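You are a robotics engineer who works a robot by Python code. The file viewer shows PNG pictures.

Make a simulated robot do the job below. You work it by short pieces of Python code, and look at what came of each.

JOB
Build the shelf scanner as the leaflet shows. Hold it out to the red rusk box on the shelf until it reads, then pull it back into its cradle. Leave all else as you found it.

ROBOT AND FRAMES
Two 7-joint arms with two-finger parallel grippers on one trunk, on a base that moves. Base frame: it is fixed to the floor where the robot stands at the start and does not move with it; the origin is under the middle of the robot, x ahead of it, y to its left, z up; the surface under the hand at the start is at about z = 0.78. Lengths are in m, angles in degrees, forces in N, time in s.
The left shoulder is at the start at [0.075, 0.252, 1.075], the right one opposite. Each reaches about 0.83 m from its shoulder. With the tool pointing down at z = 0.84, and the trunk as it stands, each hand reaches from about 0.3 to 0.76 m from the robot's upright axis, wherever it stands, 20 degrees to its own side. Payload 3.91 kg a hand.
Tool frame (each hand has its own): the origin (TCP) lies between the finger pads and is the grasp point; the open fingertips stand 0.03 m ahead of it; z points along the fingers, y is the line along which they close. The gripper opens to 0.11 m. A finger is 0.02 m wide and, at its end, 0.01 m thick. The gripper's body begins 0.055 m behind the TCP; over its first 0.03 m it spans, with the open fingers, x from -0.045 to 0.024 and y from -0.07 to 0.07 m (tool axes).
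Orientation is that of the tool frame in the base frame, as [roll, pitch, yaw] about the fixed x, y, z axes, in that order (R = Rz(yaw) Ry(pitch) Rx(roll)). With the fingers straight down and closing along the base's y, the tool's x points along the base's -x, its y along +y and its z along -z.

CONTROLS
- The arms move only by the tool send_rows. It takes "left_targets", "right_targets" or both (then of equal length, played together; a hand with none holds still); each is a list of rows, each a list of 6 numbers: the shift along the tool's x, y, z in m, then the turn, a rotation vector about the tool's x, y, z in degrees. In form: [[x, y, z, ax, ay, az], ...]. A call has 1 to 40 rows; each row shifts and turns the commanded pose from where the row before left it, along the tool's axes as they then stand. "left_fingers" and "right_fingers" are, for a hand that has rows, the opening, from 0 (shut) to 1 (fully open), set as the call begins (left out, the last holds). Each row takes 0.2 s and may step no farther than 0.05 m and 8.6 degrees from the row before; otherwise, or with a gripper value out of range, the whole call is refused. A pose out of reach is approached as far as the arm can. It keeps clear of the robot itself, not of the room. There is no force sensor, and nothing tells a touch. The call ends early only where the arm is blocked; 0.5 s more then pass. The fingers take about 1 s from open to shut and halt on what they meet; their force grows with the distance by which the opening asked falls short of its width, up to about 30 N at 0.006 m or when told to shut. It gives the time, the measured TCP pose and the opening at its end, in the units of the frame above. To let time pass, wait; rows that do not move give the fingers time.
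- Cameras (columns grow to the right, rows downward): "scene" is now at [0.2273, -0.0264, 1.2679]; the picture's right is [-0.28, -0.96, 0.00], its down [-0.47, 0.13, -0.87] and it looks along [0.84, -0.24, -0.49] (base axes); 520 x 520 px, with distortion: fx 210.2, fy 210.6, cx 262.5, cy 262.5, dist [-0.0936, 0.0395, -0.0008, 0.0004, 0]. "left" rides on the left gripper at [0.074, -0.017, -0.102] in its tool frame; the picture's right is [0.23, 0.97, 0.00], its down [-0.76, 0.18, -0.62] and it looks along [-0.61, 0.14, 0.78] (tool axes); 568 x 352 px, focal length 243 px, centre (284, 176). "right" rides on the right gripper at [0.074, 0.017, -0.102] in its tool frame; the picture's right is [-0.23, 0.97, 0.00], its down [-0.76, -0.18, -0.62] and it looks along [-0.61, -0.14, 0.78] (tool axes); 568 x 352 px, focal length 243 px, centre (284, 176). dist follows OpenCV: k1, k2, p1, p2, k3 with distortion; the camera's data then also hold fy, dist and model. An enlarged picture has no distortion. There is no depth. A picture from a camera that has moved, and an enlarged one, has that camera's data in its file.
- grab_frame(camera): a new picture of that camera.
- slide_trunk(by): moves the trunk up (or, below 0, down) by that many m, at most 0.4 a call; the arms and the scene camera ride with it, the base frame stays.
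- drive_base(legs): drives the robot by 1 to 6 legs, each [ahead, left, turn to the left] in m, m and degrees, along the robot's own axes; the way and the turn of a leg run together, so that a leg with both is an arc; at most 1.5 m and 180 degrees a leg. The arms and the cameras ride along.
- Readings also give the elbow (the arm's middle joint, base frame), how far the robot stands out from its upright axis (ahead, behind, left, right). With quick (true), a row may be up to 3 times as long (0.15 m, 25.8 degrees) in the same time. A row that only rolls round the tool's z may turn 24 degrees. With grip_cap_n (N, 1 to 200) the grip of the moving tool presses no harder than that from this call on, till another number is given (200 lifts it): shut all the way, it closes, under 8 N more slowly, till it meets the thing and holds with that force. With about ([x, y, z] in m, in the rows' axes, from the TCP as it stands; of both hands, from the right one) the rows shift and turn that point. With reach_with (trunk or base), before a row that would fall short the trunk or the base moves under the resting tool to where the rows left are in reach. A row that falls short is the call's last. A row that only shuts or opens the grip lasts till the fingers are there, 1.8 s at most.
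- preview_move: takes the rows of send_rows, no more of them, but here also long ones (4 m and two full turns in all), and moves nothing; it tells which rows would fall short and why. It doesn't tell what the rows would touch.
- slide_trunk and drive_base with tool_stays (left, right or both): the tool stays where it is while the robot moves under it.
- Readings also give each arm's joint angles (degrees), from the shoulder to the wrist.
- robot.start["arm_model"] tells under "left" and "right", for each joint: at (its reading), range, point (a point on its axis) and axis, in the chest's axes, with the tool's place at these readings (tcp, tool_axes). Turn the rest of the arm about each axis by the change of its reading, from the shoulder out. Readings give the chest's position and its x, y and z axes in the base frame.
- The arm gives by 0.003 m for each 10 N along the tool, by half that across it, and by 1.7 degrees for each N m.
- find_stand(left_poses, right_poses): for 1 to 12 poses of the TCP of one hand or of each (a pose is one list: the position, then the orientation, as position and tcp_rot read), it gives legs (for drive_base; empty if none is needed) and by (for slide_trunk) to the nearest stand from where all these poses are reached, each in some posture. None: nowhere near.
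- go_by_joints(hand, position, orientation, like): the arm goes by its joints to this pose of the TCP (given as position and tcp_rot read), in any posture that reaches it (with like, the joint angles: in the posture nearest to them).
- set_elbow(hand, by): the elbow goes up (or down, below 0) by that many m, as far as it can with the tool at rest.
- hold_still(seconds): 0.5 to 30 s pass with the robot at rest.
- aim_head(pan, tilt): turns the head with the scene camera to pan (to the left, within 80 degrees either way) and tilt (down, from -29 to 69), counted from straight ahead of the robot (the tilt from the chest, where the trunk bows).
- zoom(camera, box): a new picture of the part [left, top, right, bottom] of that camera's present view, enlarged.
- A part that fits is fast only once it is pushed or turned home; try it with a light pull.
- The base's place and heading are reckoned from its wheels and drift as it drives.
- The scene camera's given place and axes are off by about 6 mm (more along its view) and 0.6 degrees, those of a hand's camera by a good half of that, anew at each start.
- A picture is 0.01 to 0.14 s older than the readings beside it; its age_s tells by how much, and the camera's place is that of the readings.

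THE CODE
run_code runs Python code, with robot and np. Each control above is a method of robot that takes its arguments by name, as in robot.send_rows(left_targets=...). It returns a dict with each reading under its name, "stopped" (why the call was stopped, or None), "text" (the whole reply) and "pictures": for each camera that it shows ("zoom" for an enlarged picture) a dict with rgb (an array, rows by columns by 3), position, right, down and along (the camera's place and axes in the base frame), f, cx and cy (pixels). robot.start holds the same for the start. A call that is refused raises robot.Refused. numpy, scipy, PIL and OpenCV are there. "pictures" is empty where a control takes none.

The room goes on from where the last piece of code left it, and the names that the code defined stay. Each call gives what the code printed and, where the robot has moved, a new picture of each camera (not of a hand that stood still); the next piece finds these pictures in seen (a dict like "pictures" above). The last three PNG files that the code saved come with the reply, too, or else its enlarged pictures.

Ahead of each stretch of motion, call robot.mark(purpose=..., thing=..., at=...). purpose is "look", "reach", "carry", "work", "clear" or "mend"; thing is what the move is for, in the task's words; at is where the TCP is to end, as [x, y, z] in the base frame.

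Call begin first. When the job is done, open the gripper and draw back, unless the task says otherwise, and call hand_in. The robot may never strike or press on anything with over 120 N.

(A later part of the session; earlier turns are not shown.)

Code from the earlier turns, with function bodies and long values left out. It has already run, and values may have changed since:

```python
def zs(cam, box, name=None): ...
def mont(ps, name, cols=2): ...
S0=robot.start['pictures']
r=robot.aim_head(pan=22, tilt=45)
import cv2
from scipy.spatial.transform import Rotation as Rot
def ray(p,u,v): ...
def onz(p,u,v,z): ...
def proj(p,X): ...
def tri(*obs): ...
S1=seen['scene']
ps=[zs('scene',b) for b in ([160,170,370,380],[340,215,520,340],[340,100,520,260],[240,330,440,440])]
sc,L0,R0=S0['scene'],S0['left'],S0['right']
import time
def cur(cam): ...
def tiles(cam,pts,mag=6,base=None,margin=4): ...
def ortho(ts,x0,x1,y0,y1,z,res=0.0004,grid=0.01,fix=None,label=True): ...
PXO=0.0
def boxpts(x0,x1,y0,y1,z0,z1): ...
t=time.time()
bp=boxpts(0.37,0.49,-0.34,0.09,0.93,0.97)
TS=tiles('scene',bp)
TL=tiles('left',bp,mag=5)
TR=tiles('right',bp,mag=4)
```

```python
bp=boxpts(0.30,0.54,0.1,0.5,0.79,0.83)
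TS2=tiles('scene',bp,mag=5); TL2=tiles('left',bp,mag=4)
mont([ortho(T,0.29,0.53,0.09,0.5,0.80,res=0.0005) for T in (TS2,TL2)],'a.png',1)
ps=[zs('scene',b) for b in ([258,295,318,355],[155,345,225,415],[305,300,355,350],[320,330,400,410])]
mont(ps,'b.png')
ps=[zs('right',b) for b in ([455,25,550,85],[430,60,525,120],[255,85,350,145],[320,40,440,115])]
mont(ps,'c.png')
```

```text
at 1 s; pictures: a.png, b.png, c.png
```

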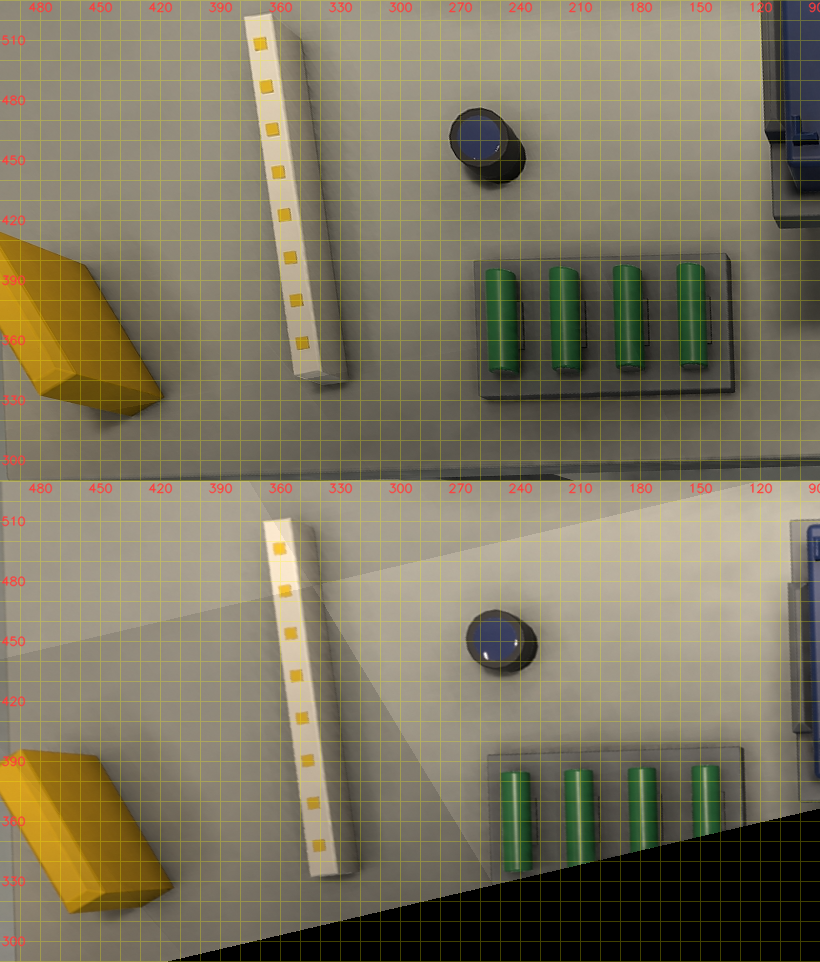

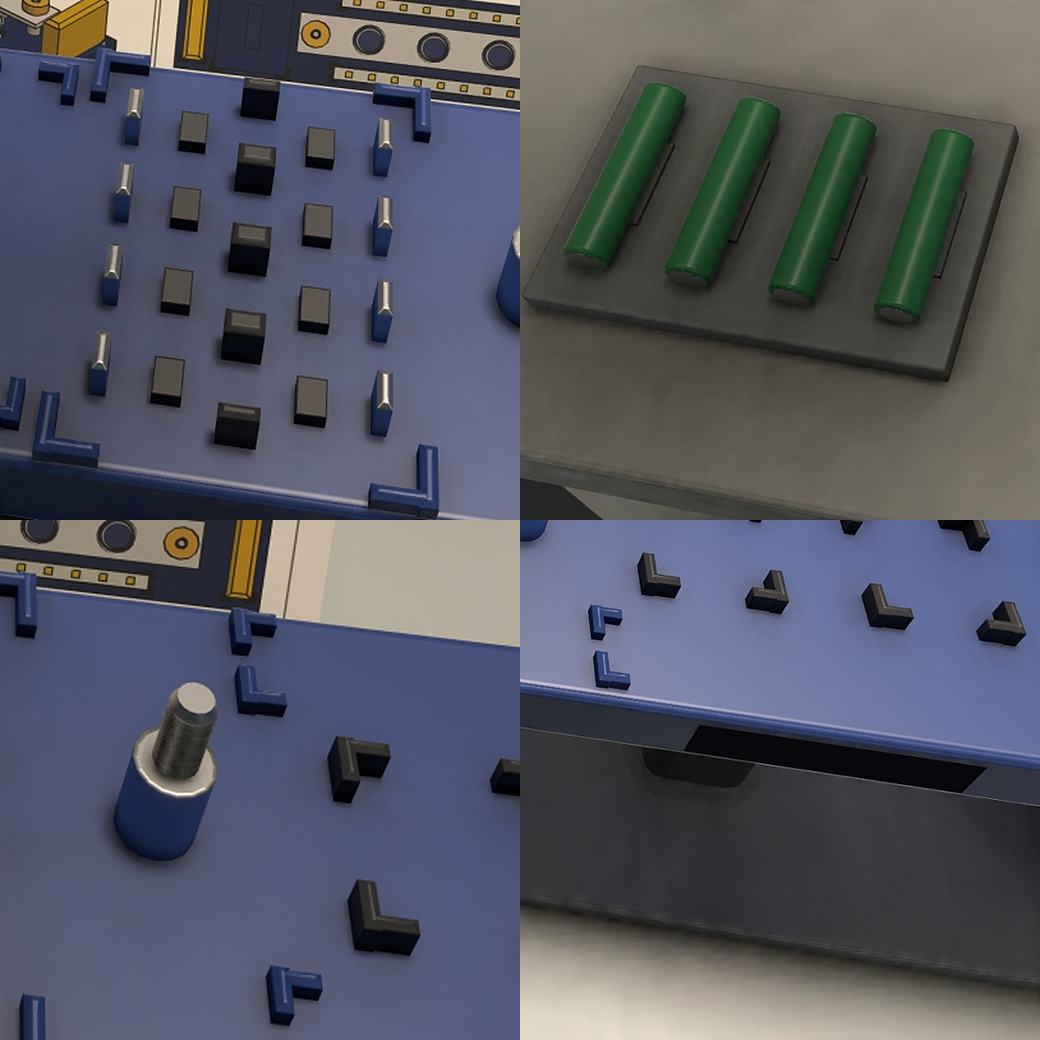

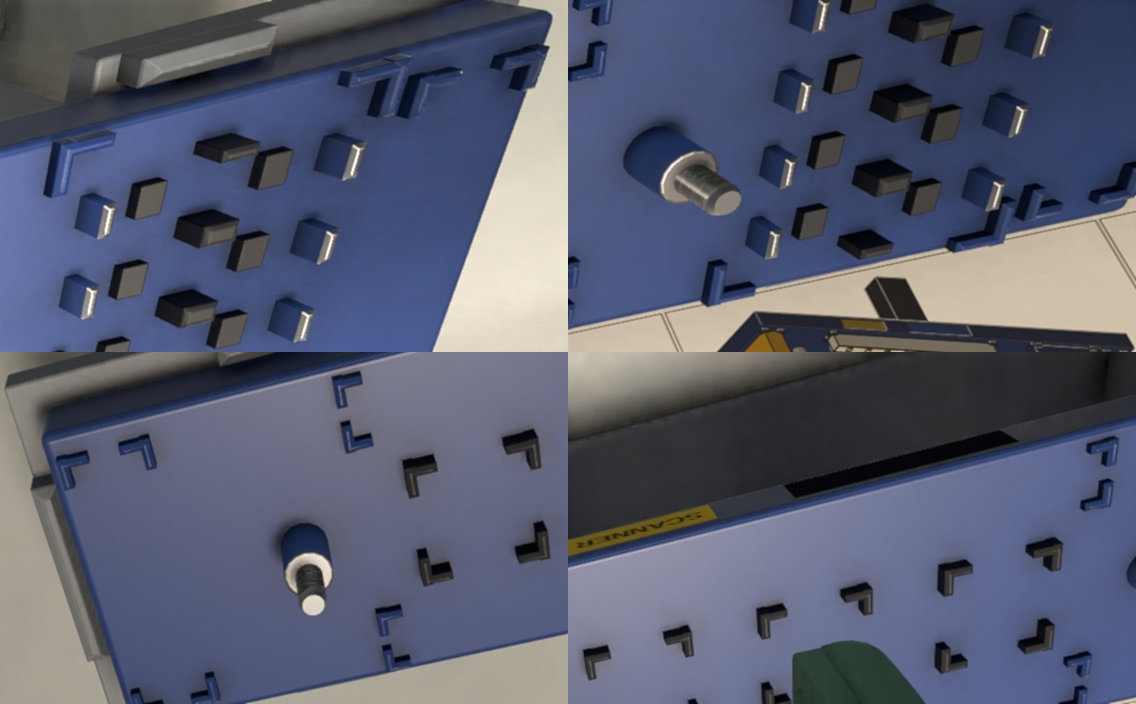

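```python
from scipy.spatial.transform import Slerp
ST=dict(robot.start); ST.update({k:v for k,v in r.items() if k in ST and k not in('pictures',)})
R00=np.diag([-1.,1.,-1.])
def Rz(a): return Rot.from_euler('z',a,degrees=True).as_matrix()
def Ry(a): return Rot.from_euler('y',a,degrees=True).as_matrix()
def Rx(a): return Rot.from_euler('x',a,degrees=True).as_matrix()
def down(psi,tilt=0): return Rz(psi)@R00@Ry(tilt)
def rpy(R): return Rot.from_matrix(R).as_euler('xyz',degrees=True)
def pose(h): return np.array(ST[h+'_position'],float), Rot.from_euler('xyz',ST[h+'_tcp_rot'],degrees=True).as_matrix()
def upd(r):
    for k,v in r.items():
        if k!='pictures': ST[k]=v
    return r
def show(*hs):
    for h in hs or ('left','right'):
        print(h,ST[h+'_position'],ST[h+'_tcp_rot'],'w',ST[h+'_grip_width'],'q',ST[h+'_joint angles'],'elb',ST[h+'_elbow'])
    print('t',ST['clock'],'base',ST['robot x, y, heading'],'chest',ST['chest position'],'stopped',ST['stopped'])
def path(p0,R0,wps,v=0.04,w=8.0,blend=0.04,n=None,ease=True):
    """wps: list of (pos,R or None); corners are rounded; gives list of poses, one per row"""
    P=[np.array(p0,float)]+[np.array(a,float) for a,_ in wps]
    Rs=[R0]
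    for _,b in wps: Rs.append(Rs[-1] if b is None else b)
    N=len(P)-1
    L=[np.linalg.norm(P[i+1]-P[i]) for i in range(N)]
    A=[np.degrees(Rot.from_matrix(Rs[i].T@Rs[i+1]).magnitude()) for i in range(N)]
    sl=Slerp(np.arange(N+1),Rot.from_matrix(np.array(Rs)))
    s=np.linspace(0,N,400*N+1)
    pos=np.stack([np.interp(s,np.arange(N+1),np.array(P)[:,k]) for k in range(3)],1)
    for i in range(1,N):
        b=min(blend,0.5*L[i-1],0.5*L[i])
        if b<1e-4: continue
        fa,fb=b/L[i-1],b/L[i]
        a0=P[i]+(P[i-1]-P[i])*fa; b0=P[i]+(P[i+1]-P[i])*fb
        m=(s>=i-fa)&(s<=i+fb)
        t=np.where(s[m]<i,0.5*(s[m]-(i-fa))/fa,0.5+0.5*(s[m]-i)/fb)[:,None]
        pos[m]=(1-t)**2*a0+2*t*(1-t)*P[i]+t**2*b0
    dp=np.linalg.norm(np.diff(pos,axis=0),axis=1)/v
    da=np.repeat(np.array(A)/400,400)/w
    c=np.concatenate([[0],np.cumsum(np.maximum(np.maximum(dp,da),1e-9))]); T=c[-1]
    k=max(1,int(np.ceil(T+(1.2 if ease and T>1 else 0)-1e-6))) if n is None else n
    wt=np.ones(k)
    if ease and k>=3: wt[0]=0.5; wt[-1]=0.35
    if ease and k>=6: wt[-2]=0.75
    while n is None and T*wt.max()/wt.sum()>1.04:
        wt=np.insert(wt,len(wt)//2,1.0)
    cs=np.cumsum(wt)/wt.sum()*T
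    ss=np.clip(np.interp(cs,c,s),0,N)
    return [(np.array([np.interp(x,s,pos[:,j]) for j in range(3)]),sl(x).as_matrix()) for x in ss]
def torows(p0,R0,poses):
    rows=[];p,R=p0,R0
    for q,Q in poses:
        rows.append([float(x) for x in np.concatenate([R.T@(q-p),Rot.from_matrix(R.T@Q).as_rotvec(degrees=True)])]); p,R=q,Q
    return rows
CMD={h:pose(h) for h in('left','right')}
def plan(h,wps,frm=None,**k):
    p0,R0=frm if frm is not None else pose(h)
    ps=path(p0,R0,wps,**k); return torows(p0,R0,ps),ps
def prev(h,wps,**k):
    rows,_=plan(h,wps,**k)
    r=robot.preview_move(**{h+'_targets':rows}); print(len(rows),'rows:',r['text']); return r
def go(h,wps,f=None,cap=None,cmd=False,extra=None,pre=0,**k):
    rows,ps=plan(h,wps,frm=CMD[h] if cmd else None,**k)
    rows=[[0]*6]*pre+rows
    for i in range(0,len(rows),40):
        a={h+'_targets':rows[i:i+40]}
        if f is not None: a[h+'_fingers']=float(f)/0.11
        if cap is not None: a['grip_cap_n']=cap
        if extra: a.update(extra)
        r=upd(robot.send_rows(**a))
        if r['stopped']: print('STOPPED',r['stopped'],r['text']); break
    CMD[h]=ps[-1]
    p,R=pose(h); e=(p-ps[-1][0])*1000
    print('go',h,len(rows),'rows -> ',p,'err mm',e.round(1),'deg',Rot.from_matrix(R@ps[-1][1].T).as_rotvec(degrees=True).round(2),'w',ST[h+'_grip_width'])
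    return r
def grip(h,w,cap=None,n=1):
    a={h+'_targets':[[0]*6]*n,h+'_fingers':float(w)/0.11}
    if cap is not None: a['grip_cap_n']=cap
    r=upd(robot.send_rows(**a)); print('grip',h,ST[h+'_grip_width'],ST[h+'_position'],r['stopped']); return r
r=prev('left',[([0.40,0.17,1.08],down(-45)),([0.362,0.243,0.90],down(-88.5)),([0.362,0.243,0.835],None)])
r=prev('left',[([0.40,0.17,1.08],down(45)),([0.362,0.243,0.90],down(91.5)),([0.362,0.243,0.835],None)])
print(r.keys())
```

```text
15 rows: every row is in reach
15 rows: every row is in reach
dict_keys(['stopped', 'text', 'every row is in reach', 'pictures'])
at 1 s; pictures: scene
```

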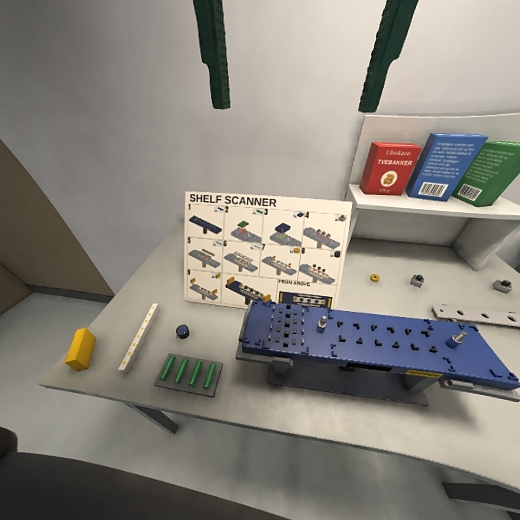

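```python
STATION=[0]
def tag(p,cam):
    p['cam']=cam; p['st']=STATION[0]; p['poses']={h:pose(h) for h in('left','right')}; p['w']={h:ST[h+'_grip_width'] for h in('left','right')}
    return p
for T,c in((TS,'scene'),(TS2,'scene'),(TL,'left'),(TL2,'left'),(TR,'right')):
    for p in T: tag(p,c)
def zs(cam, box, name=None):
    p=robot.zoom(camera=cam, box=[int(round(b)) for b in box])['pictures']['zoom']
    return tag(p,cam)
def cur(cam): return tag(robot.grab_frame(camera=cam)['pictures'][cam],cam)
def zat(cam,X,mag=6,base=None):
    b=base if base is not None else cur(cam); H,W=b['rgb'].shape[:2]
    u,v=proj(b,X); tw,th=W/mag,H/mag
    u=np.clip(u,tw/2,W-tw/2); v=np.clip(v,th/2,H-th/2)
    return zs(cam,[u-tw/2,v-th/2,u+tw/2,v+th/2])
def T2B(h,x,ps=None):
    p,R=ps if ps is not None else pose(h); return p+np.array(x,float)@R.T
def draw(p,polys,col=(255,0,0),sc=1,im=None,closed=True):
    if im is None: im=cv2.resize(p['rgb'],None,fx=sc,fy=sc,interpolation=cv2.INTER_CUBIC) if sc!=1 else p['rgb'].copy()
    for P in polys:
        uv=(np.atleast_2d(proj(p,P))-PXO+0.5)*sc-0.5
        if np.abs(uv).max()>2e4: continue
        if len(uv)==1: cv2.drawMarker(im,tuple(np.round(uv[0]).astype(int).tolist()),col,cv2.MARKER_CROSS,9,1)
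        else: cv2.polylines(im,[np.round(uv*16).astype(np.int32)],closed,col,1,cv2.LINE_AA,4)
    return im
def fingerpolys(h,p):
    w=p['w'][h]/2; out=[]
    for s in(1,-1):
        out.append(T2B(h,[[.01,s*w,.03],[-.01,s*w,.03],[-.01,s*w,-.02],[.01,s*w,-.02]],p['poses'][h]))
        out.append(T2B(h,[[.01,s*w,.03],[-.01,s*w,.03],[-.01,s*(w+.01),.03],[.01,s*(w+.01),.03]],p['poses'][h]))
    return out
FO={}
ims=[]
for h in('left','right'):
    b=cur(h)
    for s in(-1,1):
        p=zat(h,T2B(h,[0,s*0.057,0.02]),mag=4.5,base=b); FO[h,s]=p
        ims.append(draw(p,fingerpolys(h,p)))
mont(ims,'a.png')
ps=[zs('scene',b) for b in ([170,0,290,120],[330,0,450,120])]
mont([draw(p,fingerpolys('left',p)) for p in ps],'b.png')
print({k:v for k,v in FO['left',1].items() if k!='rgb'})
```

```text
{'position': array([0.3572, 0.0119, 1.3728]), 'right': array([-0.2284,  0.9736, -0.0003]), 'down': array([0.7611, 0.1787, 0.6235]), 'along': array([ 0.6071,  0.1421, -0.7818]), 'f': 1097.0, 'cx': -135.2, 'cy': 221.1, 'age_s': 0.088, 'cam': 'left', 'st': 0, 'poses': {'left': (array([0.4307, 0.0312, 1.2717]), array([[-1.    , -0.0017, -0.0017],
       [-0.0017,  1.    , -0.    ],
       [ 0.0017,  0.    , -1.    ]])), 'right': (array([ 0.3261, -0.2831,  1.2094]), array([[-1.    , -0.    , -0.    ],
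       [-0.    ,  1.    ,  0.0017],
       [ 0.    ,  0.0017, -1.    ]]))}, 'w': {'left': 0.1098, 'right': 0.1102}}
at 1 s; pictures: a.png, b.png
```

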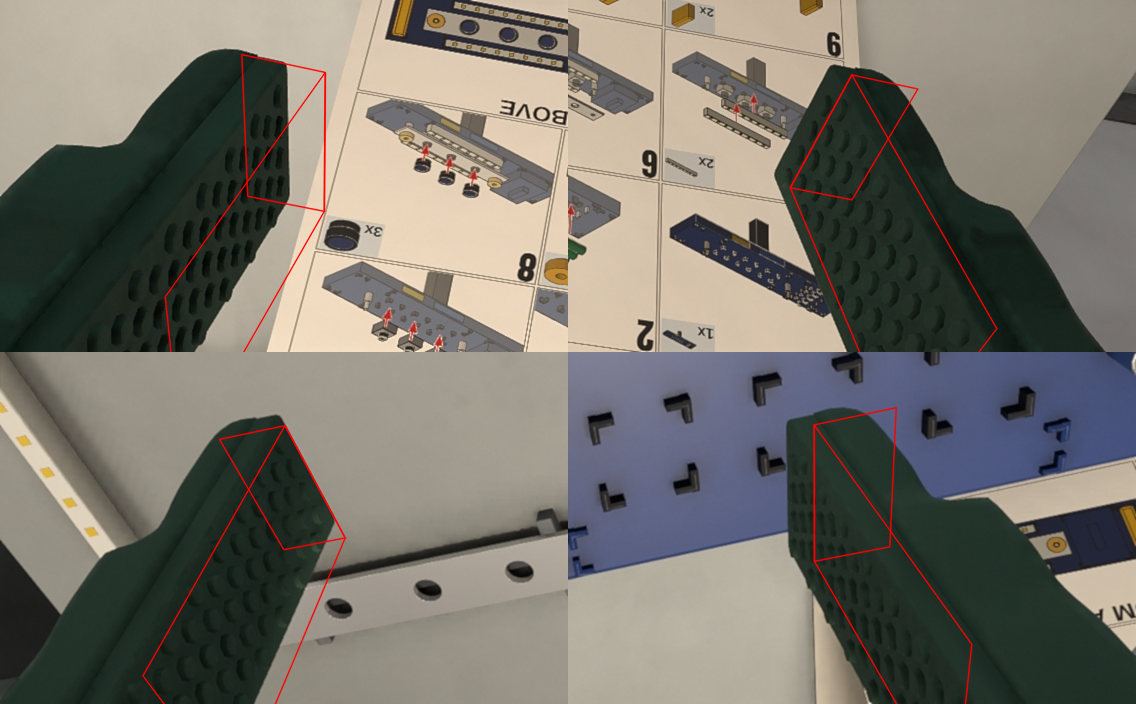

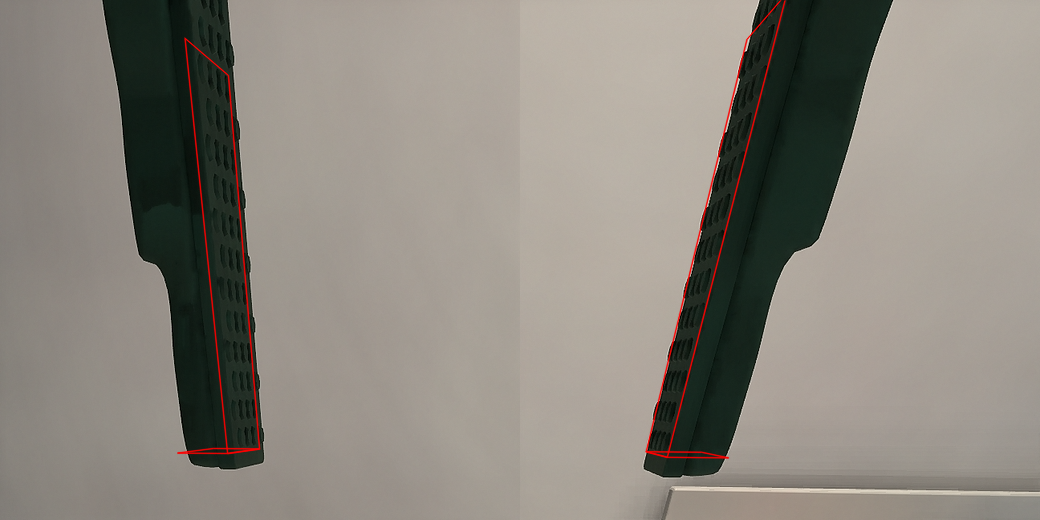

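```python
robot.mark(purpose='reach', thing='first cell', at=[0.362,0.243,0.835])
r=go('left',[([0.39,0.18,1.08],down(-50)),([0.362,0.243,0.895],down(-88.5))],f=0.068,blend=0.12)
show()
```

```text
go left 13 rows ->  [0.3638 0.2416 0.8953] err mm [ 1.8 -1.4  0.3] deg [-0.   0.1  0.1] w 0.0686
left [0.3638, 0.2416, 0.8953] [-179.9, 0.0, 91.6] w 0.0686 q [123.9, 62.0, -89.8, 137.5, 92.5, -90.8, -13.0] elb [0.2561, 0.5323, 1.0757]
right [0.326, -0.2829, 1.2095] [179.9, 0.0, -180.0] w 0.1102 q [32.1, 134.9, 39.4, 110.8, 146.6, -100.1, 42.9] elb [0.0955, -0.4724, 1.324]
t 4.3 base [-0.0006, -0.0005, 0.1] chest [0.0582, -0.0001, 1.0838] stopped None
at 4 s; pictures: scene, left
```

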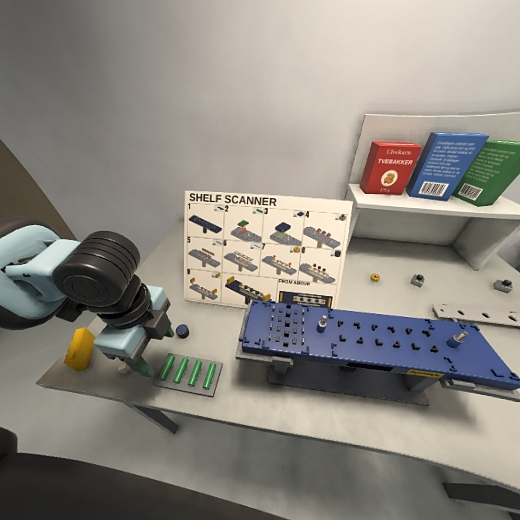

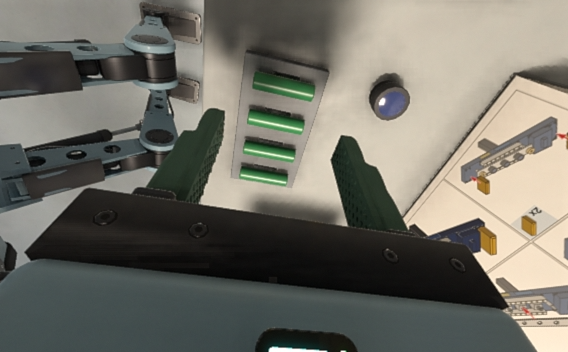

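```python
A1=[zs('left',b) for b in ([215,40,355,127],[205,110,345,197],[340,60,440,122],[175,95,275,157])]
A1b=zs('left',[300,120,400,182])
mont(A1+[A1b],'a.png')
A2=[zs('scene',b) for b in ([145,330,235,420],[60,260,200,400])]
mont(A2,'b.png')
```

```text
at 4 s; pictures: a.png, b.png
```

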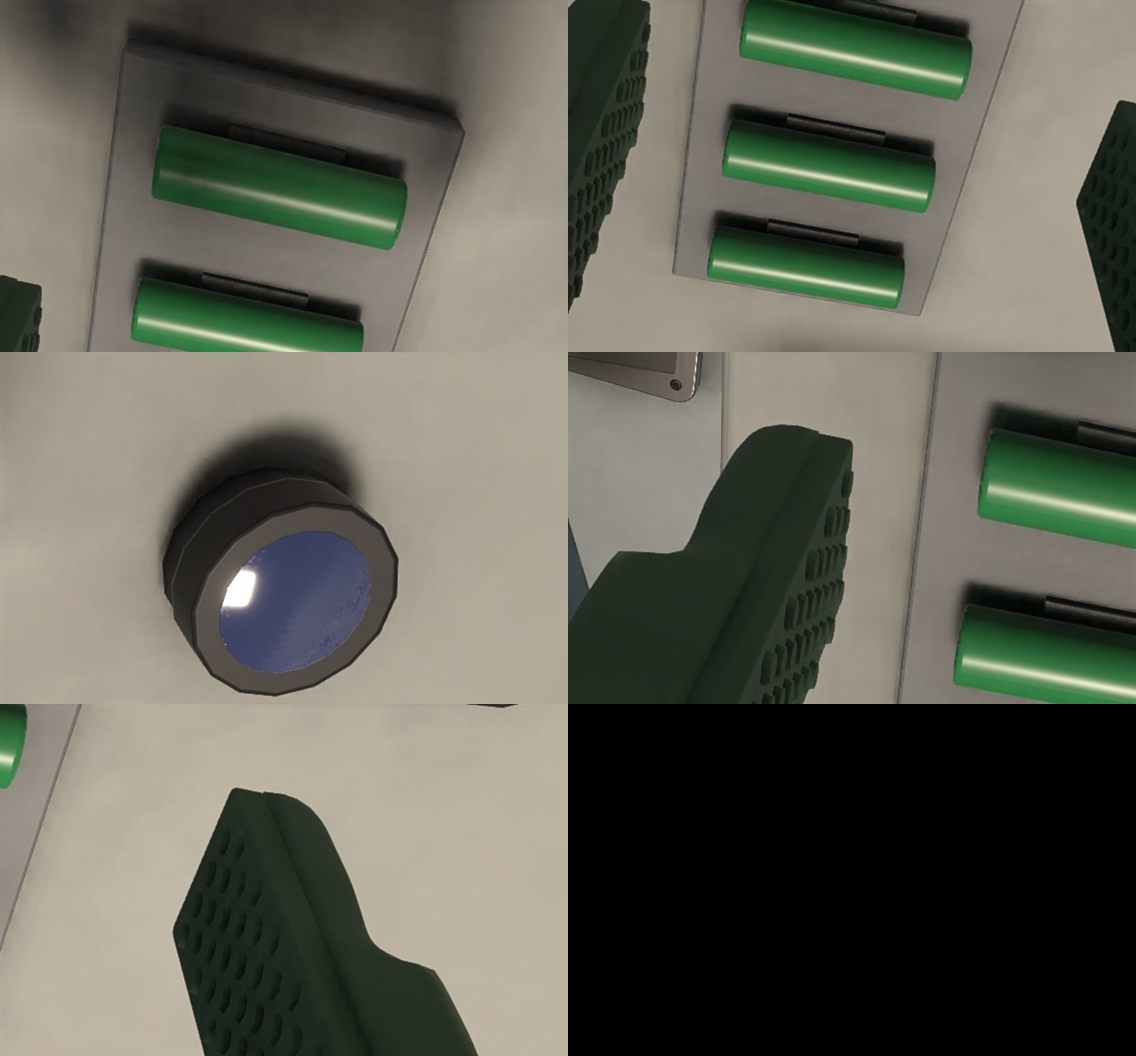

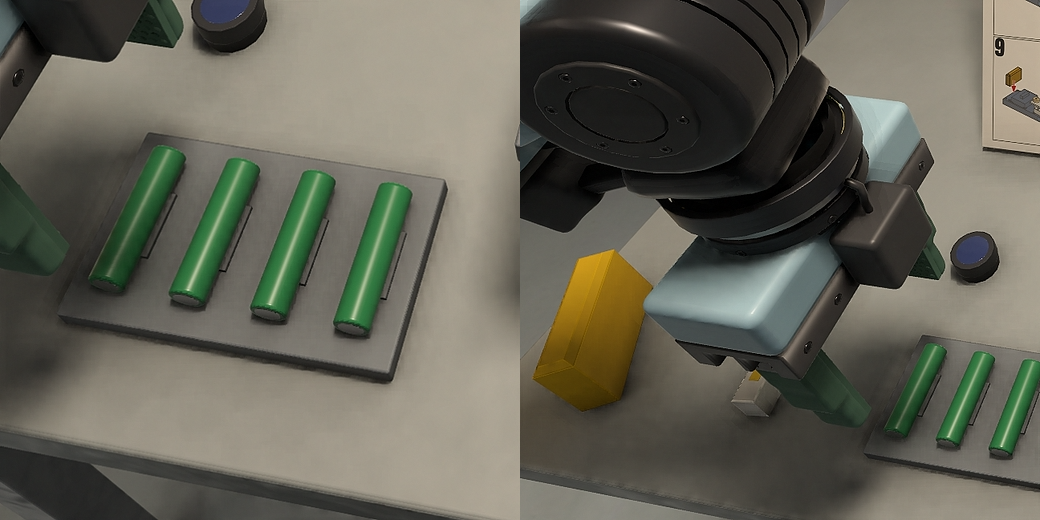

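```python
from scipy.optimize import least_squares
OBS=[]; TOBS=[]
def nrm(p,u,v):
    o,d=ray(p,u,v); c=np.array([d@p['right'],d@p['down'],d@p['along']]); return c/np.linalg.norm(c)
def ob(name,p,u,v,s=0.1): OBS.append((name,p,nrm(p,u,v),s))
def obX(name,p,X,s=0.1,fixed=False):
    q=fix(p) if fixed else p
    d=np.array(X)-q['position']; c=np.array([d@q['right'],d@q['down'],d@q['along']]); OBS.append((name,p,c/np.linalg.norm(c),s))
def tob(h,sx,sy,p,u,v,s=0.12): TOBS.append((h,sx,sy,p,nrm(p,u,v),s))
CAL={c:np.zeros(6) for c in('left','right','scene')}; PAD=np.array([0.0095,0.0,0.03]); PT={}
STN={0:np.zeros(3)}
def camRt(p,cal=None,stn=None):
    c=(cal or CAL)[p['cam']]; Rc=np.stack([p['right'],p['down'],p['along']],1)
    U,_,Vt=np.linalg.svd(Rc); Rc=U@Vt
    o=p['position']+Rc@c[:3]; R=Rc@Rot.from_rotvec(c[3:]).as_matrix()
    return o,R
def fix(p):
    if p.get('fixed'): return p
    o,R=camRt(p); q=dict(p); q.update(position=o,right=R[:,0],down=R[:,1],along=R[:,2],fixed=True); return q
def solve(verbose=True):
    global PAD
    names=sorted({(o[0],o[1]['st']) for o in OBS})
    names=[n for n in names if sum((o[0],o[1]['st'])==n for o in OBS)>=2]
    X0=[]
    for n in names:
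        A=np.zeros((3,3));b=np.zeros(3)
        for o in OBS:
            if (o[0],o[1]['st'])==n:
                c,R=camRt(o[1]); d=R@o[2]; M=np.eye(3)-np.outer(d,d); A+=M; b+=M@c
        X0.append(np.linalg.solve(A+1e-9*np.eye(3),b))
    idx={n:i for i,n in enumerate(names)}
    ob_=[o for o in OBS if (o[0],o[1]['st']) in idx]
    def pre(p):
        Rc=np.stack([p['right'],p['down'],p['along']],1); U,_,Vt=np.linalg.svd(Rc); return U@Vt
    ci={'left':0,'right':1,'scene':2}
    allp=[o[1] for o in ob_]+[o[3] for o in TOBS]
    RC=np.array([pre(p) for p in allp]); PC=np.array([p['position'] for p in allp]); CI=np.array([ci[p['cam']] for p in allp])
    D=np.array([o[2] for o in ob_]+[o[4] for o in TOBS]); SG=np.radians([o[3] for o in ob_]+[o[5] for o in TOBS])
    PI=np.array([idx[(o[0],o[1]['st'])] for o in ob_],int)
    def res(x,full=False):
        C=x[:18].reshape(3,6); pad=x[18:21]; X=x[21:].reshape(-1,3)
        Xt=np.array([T2B(h,[sx*pad[0],sy*(p['w'][h]/2+pad[1]),pad[2]],p['poses'][h]) for h,sx,sy,p,_,_ in TOBS]).reshape(-1,3)
        XX=np.concatenate([X[PI],Xt])
        dR=Rot.from_rotvec(C[:,3:]).as_matrix()
        v=np.einsum('nji,nj->ni',RC,XX-PC)-C[CI,:3]; v=np.einsum('nji,nj->ni',dR[CI],v)
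        dist=np.linalg.norm(v,axis=1,keepdims=True); e=v/dist-D
        if full: return e,dist
        pr=np.concatenate([C[:2,:3].ravel()/0.0025,C[:2,3:].ravel()/np.radians(0.35),C[2,:3]/[0.005,0.005,0.008],C[2,3:]/np.radians(0.55),(pad-[0.0095,0,0.03])/[0.001,0.001,0.0007]])
        return np.concatenate([(e/SG[:,None]).ravel(),pr])
    x0=np.concatenate([CAL['left'],CAL['right'],CAL['scene'],PAD,np.ravel(X0)])
    s=least_squares(res,x0,loss='soft_l1',f_scale=2.0,x_scale=1e-3)
    x=s.x
    for c,i in ci.items(): CAL[c]=x[6*i:6*i+6].copy()
    PAD=x[18:21].copy()
    sd=np.sqrt(np.diag(np.linalg.inv(s.jac.T@s.jac)))
    for n,i in idx.items(): PT[n]=x[21+3*i:24+3*i].copy()
    e,dist=res(x,True); em=np.linalg.norm(e,axis=1)
    if verbose:
        for c,i in ci.items(): print(c,'t mm',(CAL[c][:3]*1000).round(1),'r deg',np.degrees(CAL[c][3:]).round(2),'sd',(sd[6*i:6*i+3]*1000).round(1),np.degrees(sd[6*i+3:6*i+6]).round(2))
        print('pad',PAD)
        for n,i in idx.items():
            if verbose is True or any(n[0].startswith(v) for v in verbose):
                print(n,PT[n],'sd',(sd[21+3*i:24+3*i]*1000).round(1),'res mm',[(ob_[k][1]['cam'][0],round(float(em[k]*dist[k,0]*1000),1)) for k in np.where(PI==i)[0]])
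        print('tool res mm',(em[len(ob_):]*dist[len(ob_):,0]*1000).round(1))
tob('left',1,-1,FO['left',-1],287,63); tob('left',-1,-1,FO['left',-1],289,200)
tob('left',1,1,FO['left',1],265,66); tob('left',-1,1,FO['left',1],207,176)
tob('right',1,-1,FO['right',-1],281,63); tob('right',-1,-1,FO['right',-1],335,168)
tob('right',1,1,FO['right',1],220,69); tob('right',-1,1,FO['right',1],222,204)
tob('left',1,-1,A1[3],284,89); tob('left',1,1,A1b,234,84); tob('left',-1,1,A1b,173,229)
for n,(u,v) in dict(trFL=(149,132),trFR=(447,179),trNR=(391,374),trNL=(58,316)).items(): ob(n,A2[0],u,v)
ob('trNR',A1[0],124,52); ob('trFR',A1[0],463,134); ob('trNL',A1[1],106,273); ob('trFL',A1[1],351,316)
ob('lensA',A1[2],296,249)
def crop(T,c,z,half=0.012,res=0.0001,fx=None,grid=0.005):
    return ortho(T,c[0]-half,c[0]+half,c[1]-half,c[1]+half,z,res=res,grid=grid,fix=fx)
ims=[crop(TL2,c,0.80,0.02) for c in([0.397,0.13],[0.393,0.256],[0.451,0.252])]+[crop(TS2,[0.461,0.26],0.80,0.02)]
mont(ims,'a.png',2)
mont([ortho(T,0.38,0.48,-0.08,0.085,0.939,res=0.0002) for T in(TS,TL,TR)],'b.png',1)
```

```text
at 4 s; pictures: a.png, b.png
```

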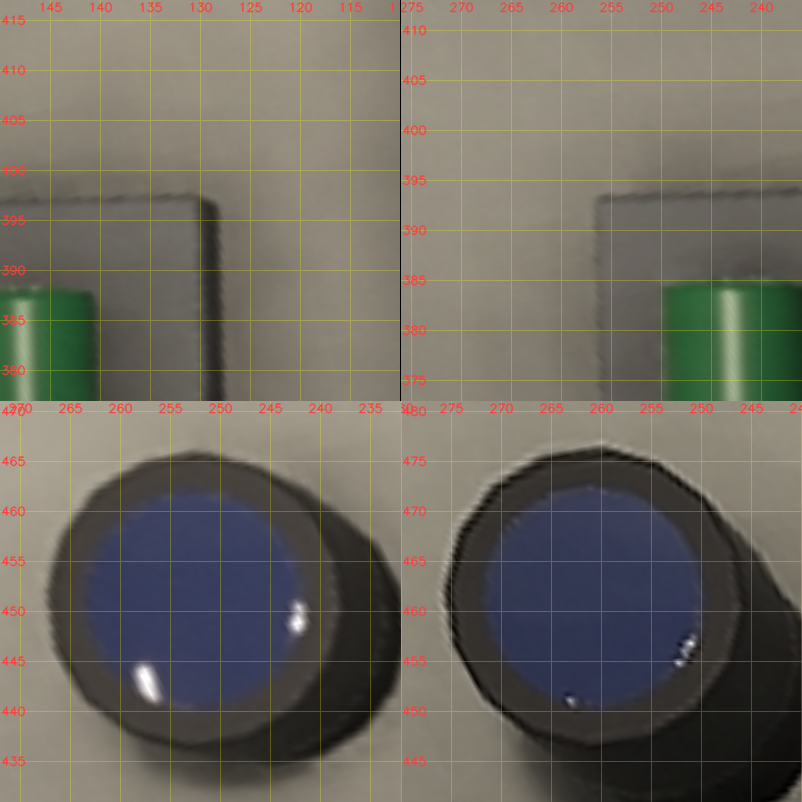

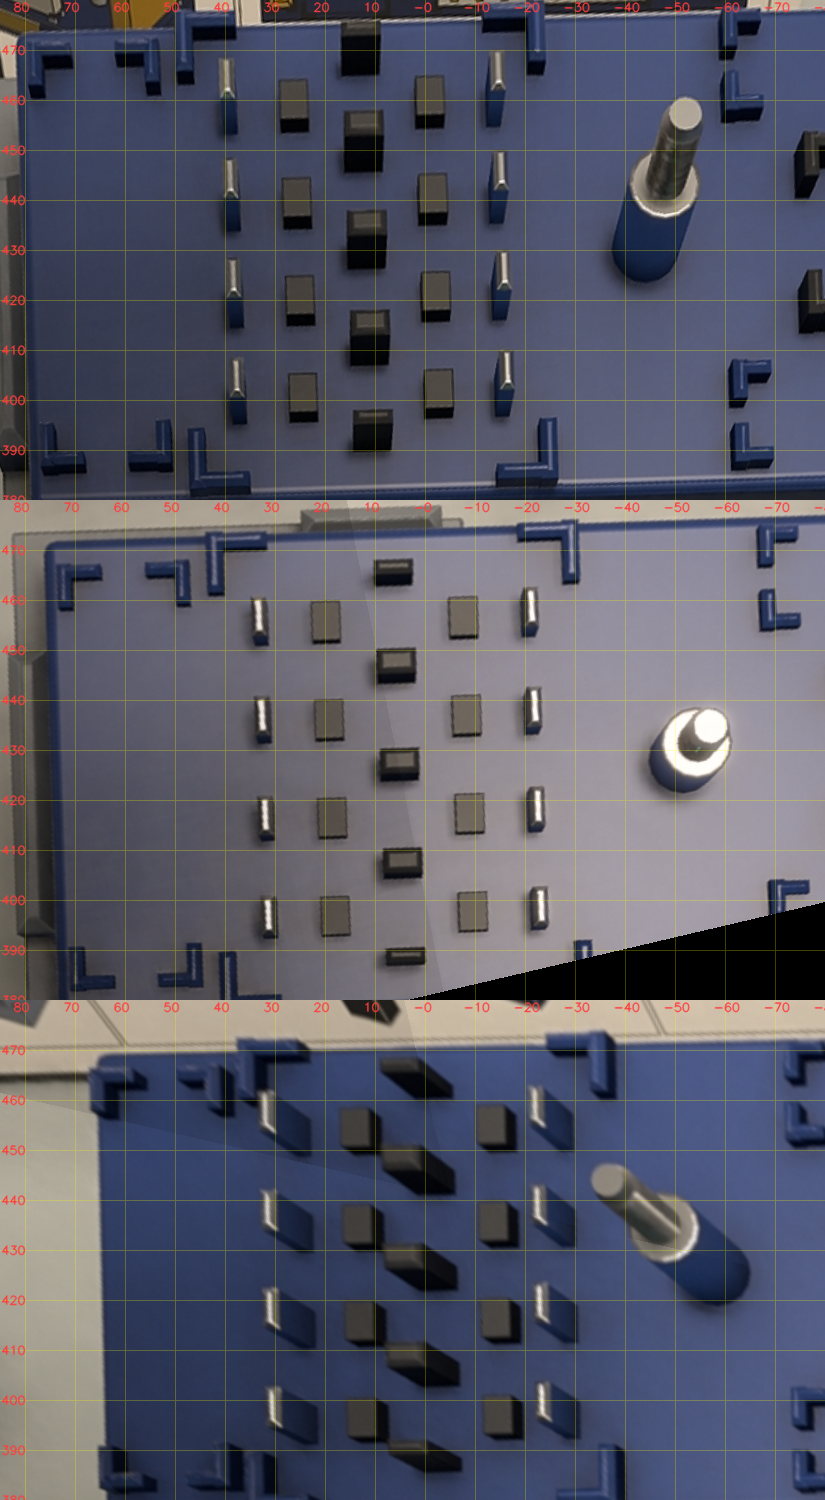

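```python
def o2X(x1,y1,z,res,c,r): return [x1-r*res,y1-c*res,z]
for T,pts in ((TS,dict(sFL=(294,102),sFR=(429,98),sNL=(303,394),sNR=(438,390),postL=(685,114))),
              (TL,dict(sFL=(326,122),sFR=(463,117),sNL=(335,416),sNR=(472,412),postL=(710,226))),
              (TR,dict(sFL=(355,127),sFR=(492,124),sNL=(361,417),sNR=(498,415),postL=(608,180)))):
    for n,(c,r_) in pts.items(): obX(n,T[-1],o2X(0.48,0.085,0.939,0.0002,c,r_))
obX('postR',TS[-1],o2X(0.51,0.11,0.937,0.0004,1006,111)); obX('postR',TR[-1],o2X(0.51,0.11,0.937,0.0004,950,150))
obX('trFR',TL2[-1],[0.3973,0.1301,0.8]); obX('trFL',TL2[-1],[0.3932,0.2564,0.8]); obX('lensA',TL2[-1],[0.4513,0.2527,0.8]); obX('lensA',TS2[-1],[0.4616,0.2609,0.8])
solve()
```

```text
left t mm [-0.2 -1.9  0.1] r deg [-1.25  0.93  0.07] sd [1.  0.8 1.7] [0.26 0.34 0.16]
right t mm [ 1.1  0.8 -6.7] r deg [-0.54  0.31  0.38] sd [1.  1.  1.7] [0.31 0.32 0.19]
scene t mm [  5.7 -51.   22.9] r deg [-7.9   0.34  3.51] sd [2.2 3.4 3. ] [0.45 0.39 0.31]
pad [0.0099 0.0012 0.0303]
('lensA', 0) [0.4548 0.2612 0.8032] sd [1.6 1.3 3.6] res mm [('l', 0.2), ('l', 4.3), ('s', 0.6)]
('postL', 0) [ 0.4364 -0.0446  0.9682] sd [1.8 1.4 4. ] res mm [('s', 1.6), ('l', 0.5), ('r', 1.5)]
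('postR', 0) [ 0.4422 -0.266   0.9567] sd [3.  1.5 5.3] res mm [('s', 3.2), ('r', 2.1)]
('sFL', 0) [0.4625 0.027  0.9359] sd [2.2 1.8 4.9] res mm [('s', 1.2), ('l', 1.3), ('r', 0.6)]
('sFR', 0) [ 0.4639 -0.0002  0.9337] sd [2.2 1.7 4.8] res mm [('s', 1.5), ('l', 1.0), ('r', 1.0)]
('sNL', 0) [0.4044 0.0261 0.9371] sd [1.7 1.7 4.7] res mm [('s', 2.8), ('l', 1.1), ('r', 1.9)]
('sNR', 0) [ 0.4054 -0.0012  0.9351] sd [1.7 1.5 4.5] res mm [('s', 2.1), ('l', 1.0), ('r', 1.7)]
('trFL', 0) [0.3758 0.2239 0.8884] sd [0.7 1.5 2. ] res mm [('s', 1.3), ('l', 0.1), ('l', 17.9)]
('trFR', 0) [0.4606 0.2079 0.5466] sd [1.8 2.3 8.5] res mm [('s', 0.4), ('l', 2.2), ('l', 34.4)]
('trNL', 0) [0.34   0.229  0.8952] sd [0.5 1.7 2.1] res mm [('s', 21.4), ('l', 0.2)]
('trNR', 0) [0.3169 0.2049 0.5574] sd [2.6 2.4 8.6] res mm [('s', 39.2), ('l', 2.2)]
tool res mm [1.  0.9 1.  0.6 0.6 0.9 0.4 1.3 1.4 1.1 1.4]
at 4 s; pictures: none, as the robot has not moved
```

```python
sw={'trNR':'trNL','trFR':'trFL','trNL':'trNR','trFL':'trFR'}
OBS[:]=[((sw[o[0]],)+o[1:]) if (o[1] is A1[0] or o[1] is A1[1]) else o for o in OBS]
for c in CAL: CAL[c]=np.zeros(6)
solve()
zt=np.mean([PT[n,0][2] for n in sw])
mont([ortho(T,0.32,0.41,0.12,0.27,zt+0.007,res=0.0002,fix=fix) for T in(A1[:2],A2[:1])],'b.png',1)
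```

```text
left t mm [2.1 0.3 1.6] r deg [-0.36  0.12  0.35] sd [0.7 0.5 1.6] [0.15 0.2  0.14]
right t mm [ 2.5  1.2 -5.2] r deg [-0.32 -0.07 -0.33] sd [0.8 0.8 1.6] [0.23 0.24 0.14]
scene t mm [ 0.7  2.7 -2.9] r deg [-0.23  0.02  0.13] sd [2.6 3.  2.8] [0.38 0.34 0.26]
pad [0.0098 0.0007 0.0302]
('lensA', 0) [0.456  0.2595 0.7988] sd [1.  0.9 2.4] res mm [('l', 0.1), ('l', 0.0), ('s', 0.4)]
('postL', 0) [ 0.4324 -0.0478  0.9642] sd [1.1 1.  2.7] res mm [('s', 0.1), ('l', 0.3), ('r', 0.2)]
('postR', 0) [ 0.4397 -0.268   0.962 ] sd [2.4 1.2 4.7] res mm [('s', 0.1), ('r', 0.1)]
('sFL', 0) [0.4603 0.0249 0.9304] sd [1.3 1.1 3.1] res mm [('s', 0.1), ('l', 0.1), ('r', 0.1)]
('sFR', 0) [ 0.4614 -0.0029  0.9299] sd [1.3 1.1 3. ] res mm [('s', 0.1), ('l', 0.1), ('r', 0.1)]
('sNL', 0) [0.4003 0.0232 0.9307] sd [1.  1.1 2.9] res mm [('s', 0.0), ('l', 0.1), ('r', 0.1)]
('sNR', 0) [ 0.4012 -0.0046  0.9303] sd [1.1 1.1 2.9] res mm [('s', 0.2), ('l', 0.1), ('r', 0.2)]
('trFL', 0) [0.3984 0.2672 0.7891] sd [0.6 0.8 2.7] res mm [('s', 0.4), ('l', 0.0), ('l', 0.3)]
('trFR', 0) [0.4027 0.1383 0.7877] sd [0.6 1.2 2. ] res mm [('s', 0.5), ('l', 0.0), ('l', 0.7)]
('trNL', 0) [0.33   0.2646 0.7869] sd [0.5 0.9 2.7] res mm [('s', 0.8), ('l', 0.1)]
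('trNR', 0) [0.334  0.1357 0.7863] sd [0.7 1.3 1.9] res mm [('s', 0.2), ('l', 0.1)]
tool res mm [0.7 0.7 1.1 0.9 0.3 0.4 0.2 0.6 1.6 1.2 1.5]
at 4 s; pictures: b.png
```

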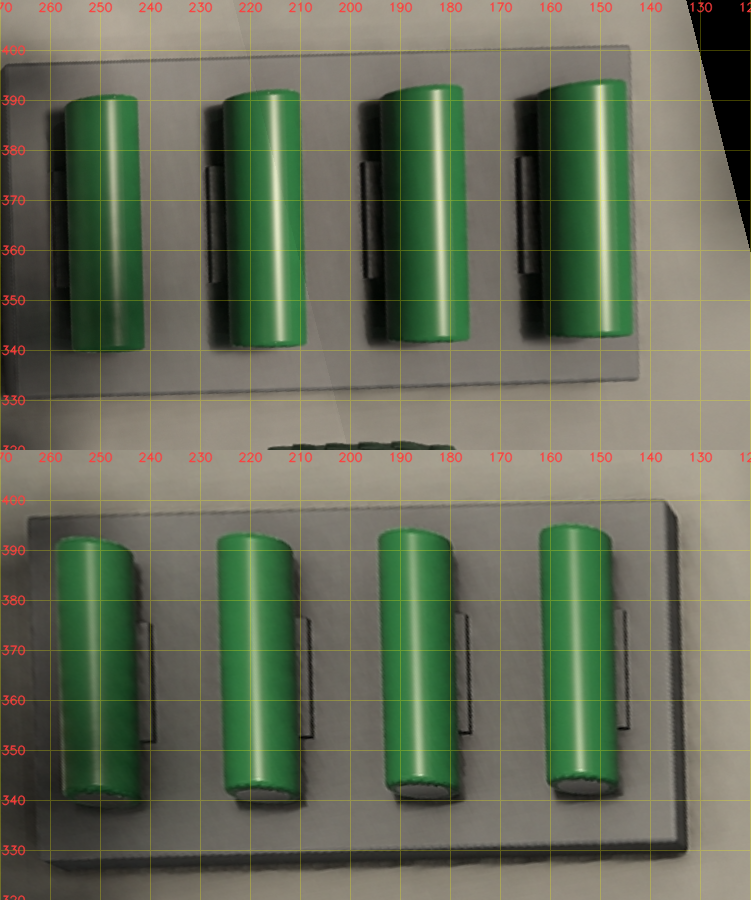

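```python
robot.mark(purpose='reach', thing='first cell', at=[0.3655,0.2497,0.826])
r=go('left',[([0.3655,0.2497,0.842],down(-88.3))],v=0.025)
A3=[zs('left',b) for b in ([195,65,375,177],[190,130,370,242])]
mont(A3,'a.png')
mont([ortho(A3,0.32,0.41,0.12,0.28,0.7865,res=0.0002,fix=fix),ortho(A1[:2],0.32,0.41,0.12,0.28,0.7865,res=0.0002,fix=fix)],'b.png',1)
```

```text
go left 4 rows ->  [0.3644 0.2534 0.8412] err mm [-1.1  3.7 -0.8] deg [0.1 0.1 0. ] w 0.0686
at 6 s; pictures: scene, left, a.png, b.png
```

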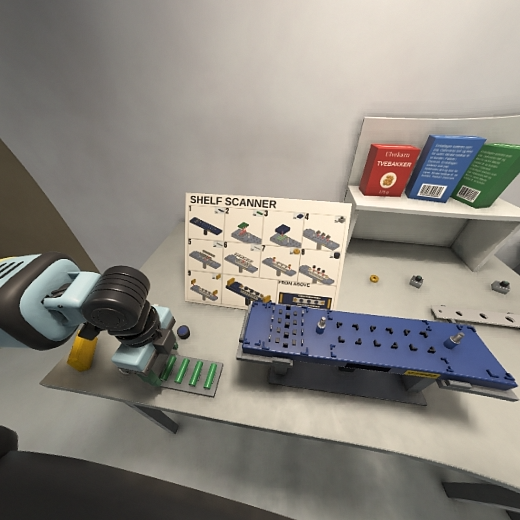

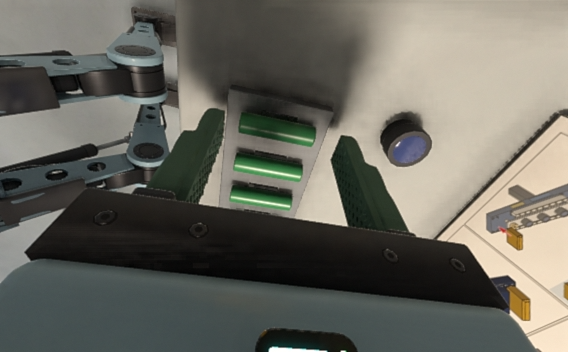

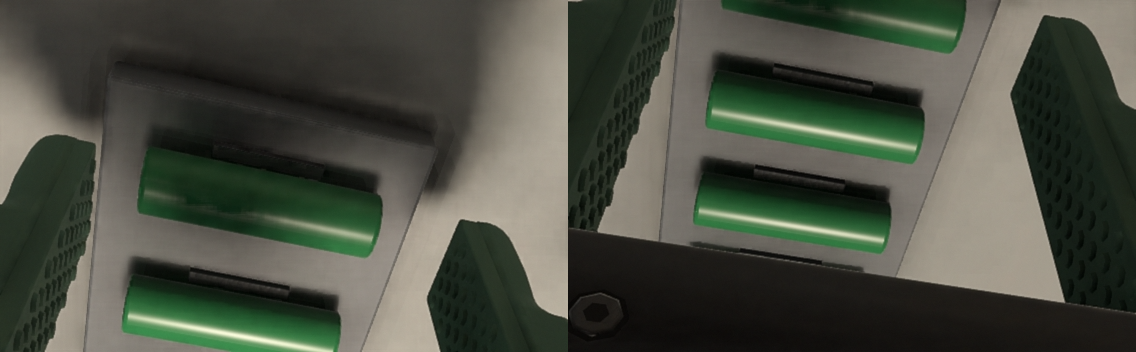

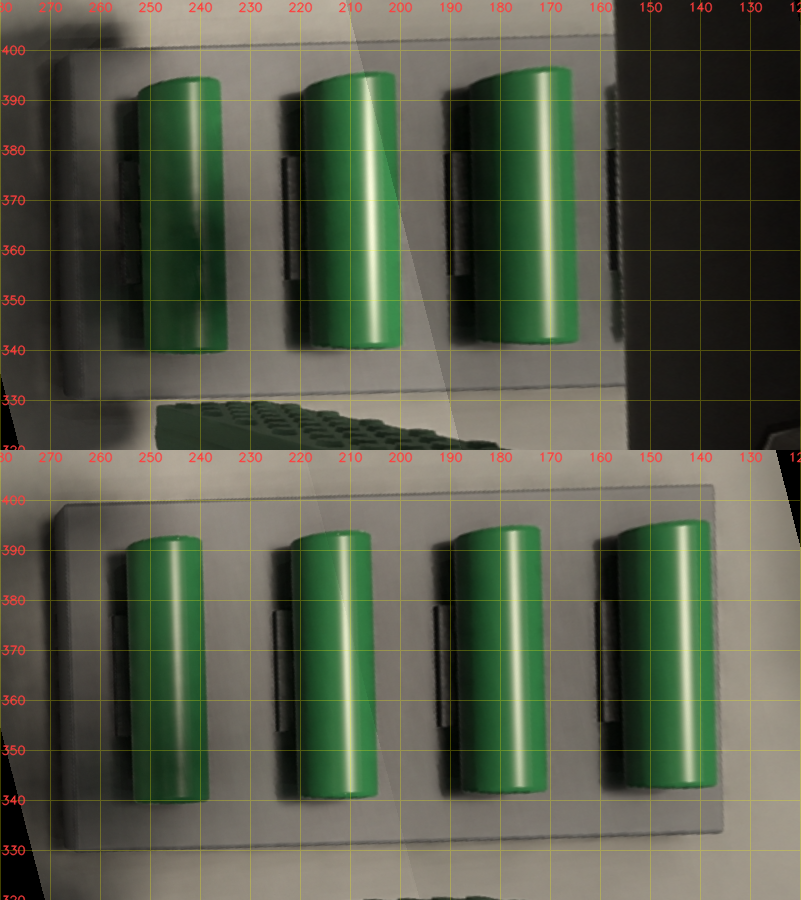

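```python
r_=robot.grab_frame(camera='left'); print({k:v for k,v in r_.items() if k!='pictures'})
MNT={}
for h in('left','right'):
    p=S0[h]; pp=np.array(robot.start[h+'_position']); R=Rot.from_euler('xyz',robot.start[h+'_tcp_rot'],degrees=True).as_matrix()
    Rc=np.stack([p['right'],p['down'],p['along']],1); MNT[h]=(R.T@(p['position']-pp),R.T@Rc); print(MNT[h])
def tcp_of(p,h=None):
    h=h or p['cam']; Rc=np.stack([p['right'],p['down'],p['along']],1); R=Rot.from_matrix(Rc@MNT[h][1].T).as_matrix()
    return p['position']-R@MNT[h][0],R
for p in(A1[0],A3[0],r_['pictures']['left']):
    t,R=tcp_of(p,'left'); print(t,rpy(R))
show('left')
ims=[ortho(T,0.345,0.41,0.18,0.24,0.789,res=0.00012,fix=fix,grid=0.005) for T in(A3,A1[:2])]
mont(ims,'a.png',2)
```

```text
{'stopped': None, 'text': 'taken', 'taken': ''}
(array([ 0.0737, -0.0192, -0.101 ]), array([[ 0.2267, -0.7603, -0.6087],
       [ 0.974 ,  0.1775,  0.141 ],
       [ 0.0008, -0.6248,  0.7807]]))
(array([ 0.0742,  0.0186, -0.1021]), array([[-0.2251, -0.7619, -0.6073],
       [ 0.9743, -0.1746, -0.1422],
       [ 0.0023, -0.6237,  0.7817]]))
[0.366  0.2426 0.8949] [-179.9352   -0.1766   91.6167]
[0.3684 0.2522 0.8408] [-179.8614   -0.2637   91.696 ]
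[0.3684 0.2522 0.8408] [-179.8614   -0.2637   91.696 ]
left [0.3644, 0.2534, 0.8412] [-179.9, -0.1, 91.7] w 0.0686 q [115.4, 63.5, -94.2, 136.2, 81.5, -85.5, -15.2] elb [0.2483, 0.5358, 1.0617]
t 5.6 base [-0.0006, -0.0005, 0.1] chest [0.0569, -0.0007, 1.0885] stopped None
at 6 s; pictures: a.png
```

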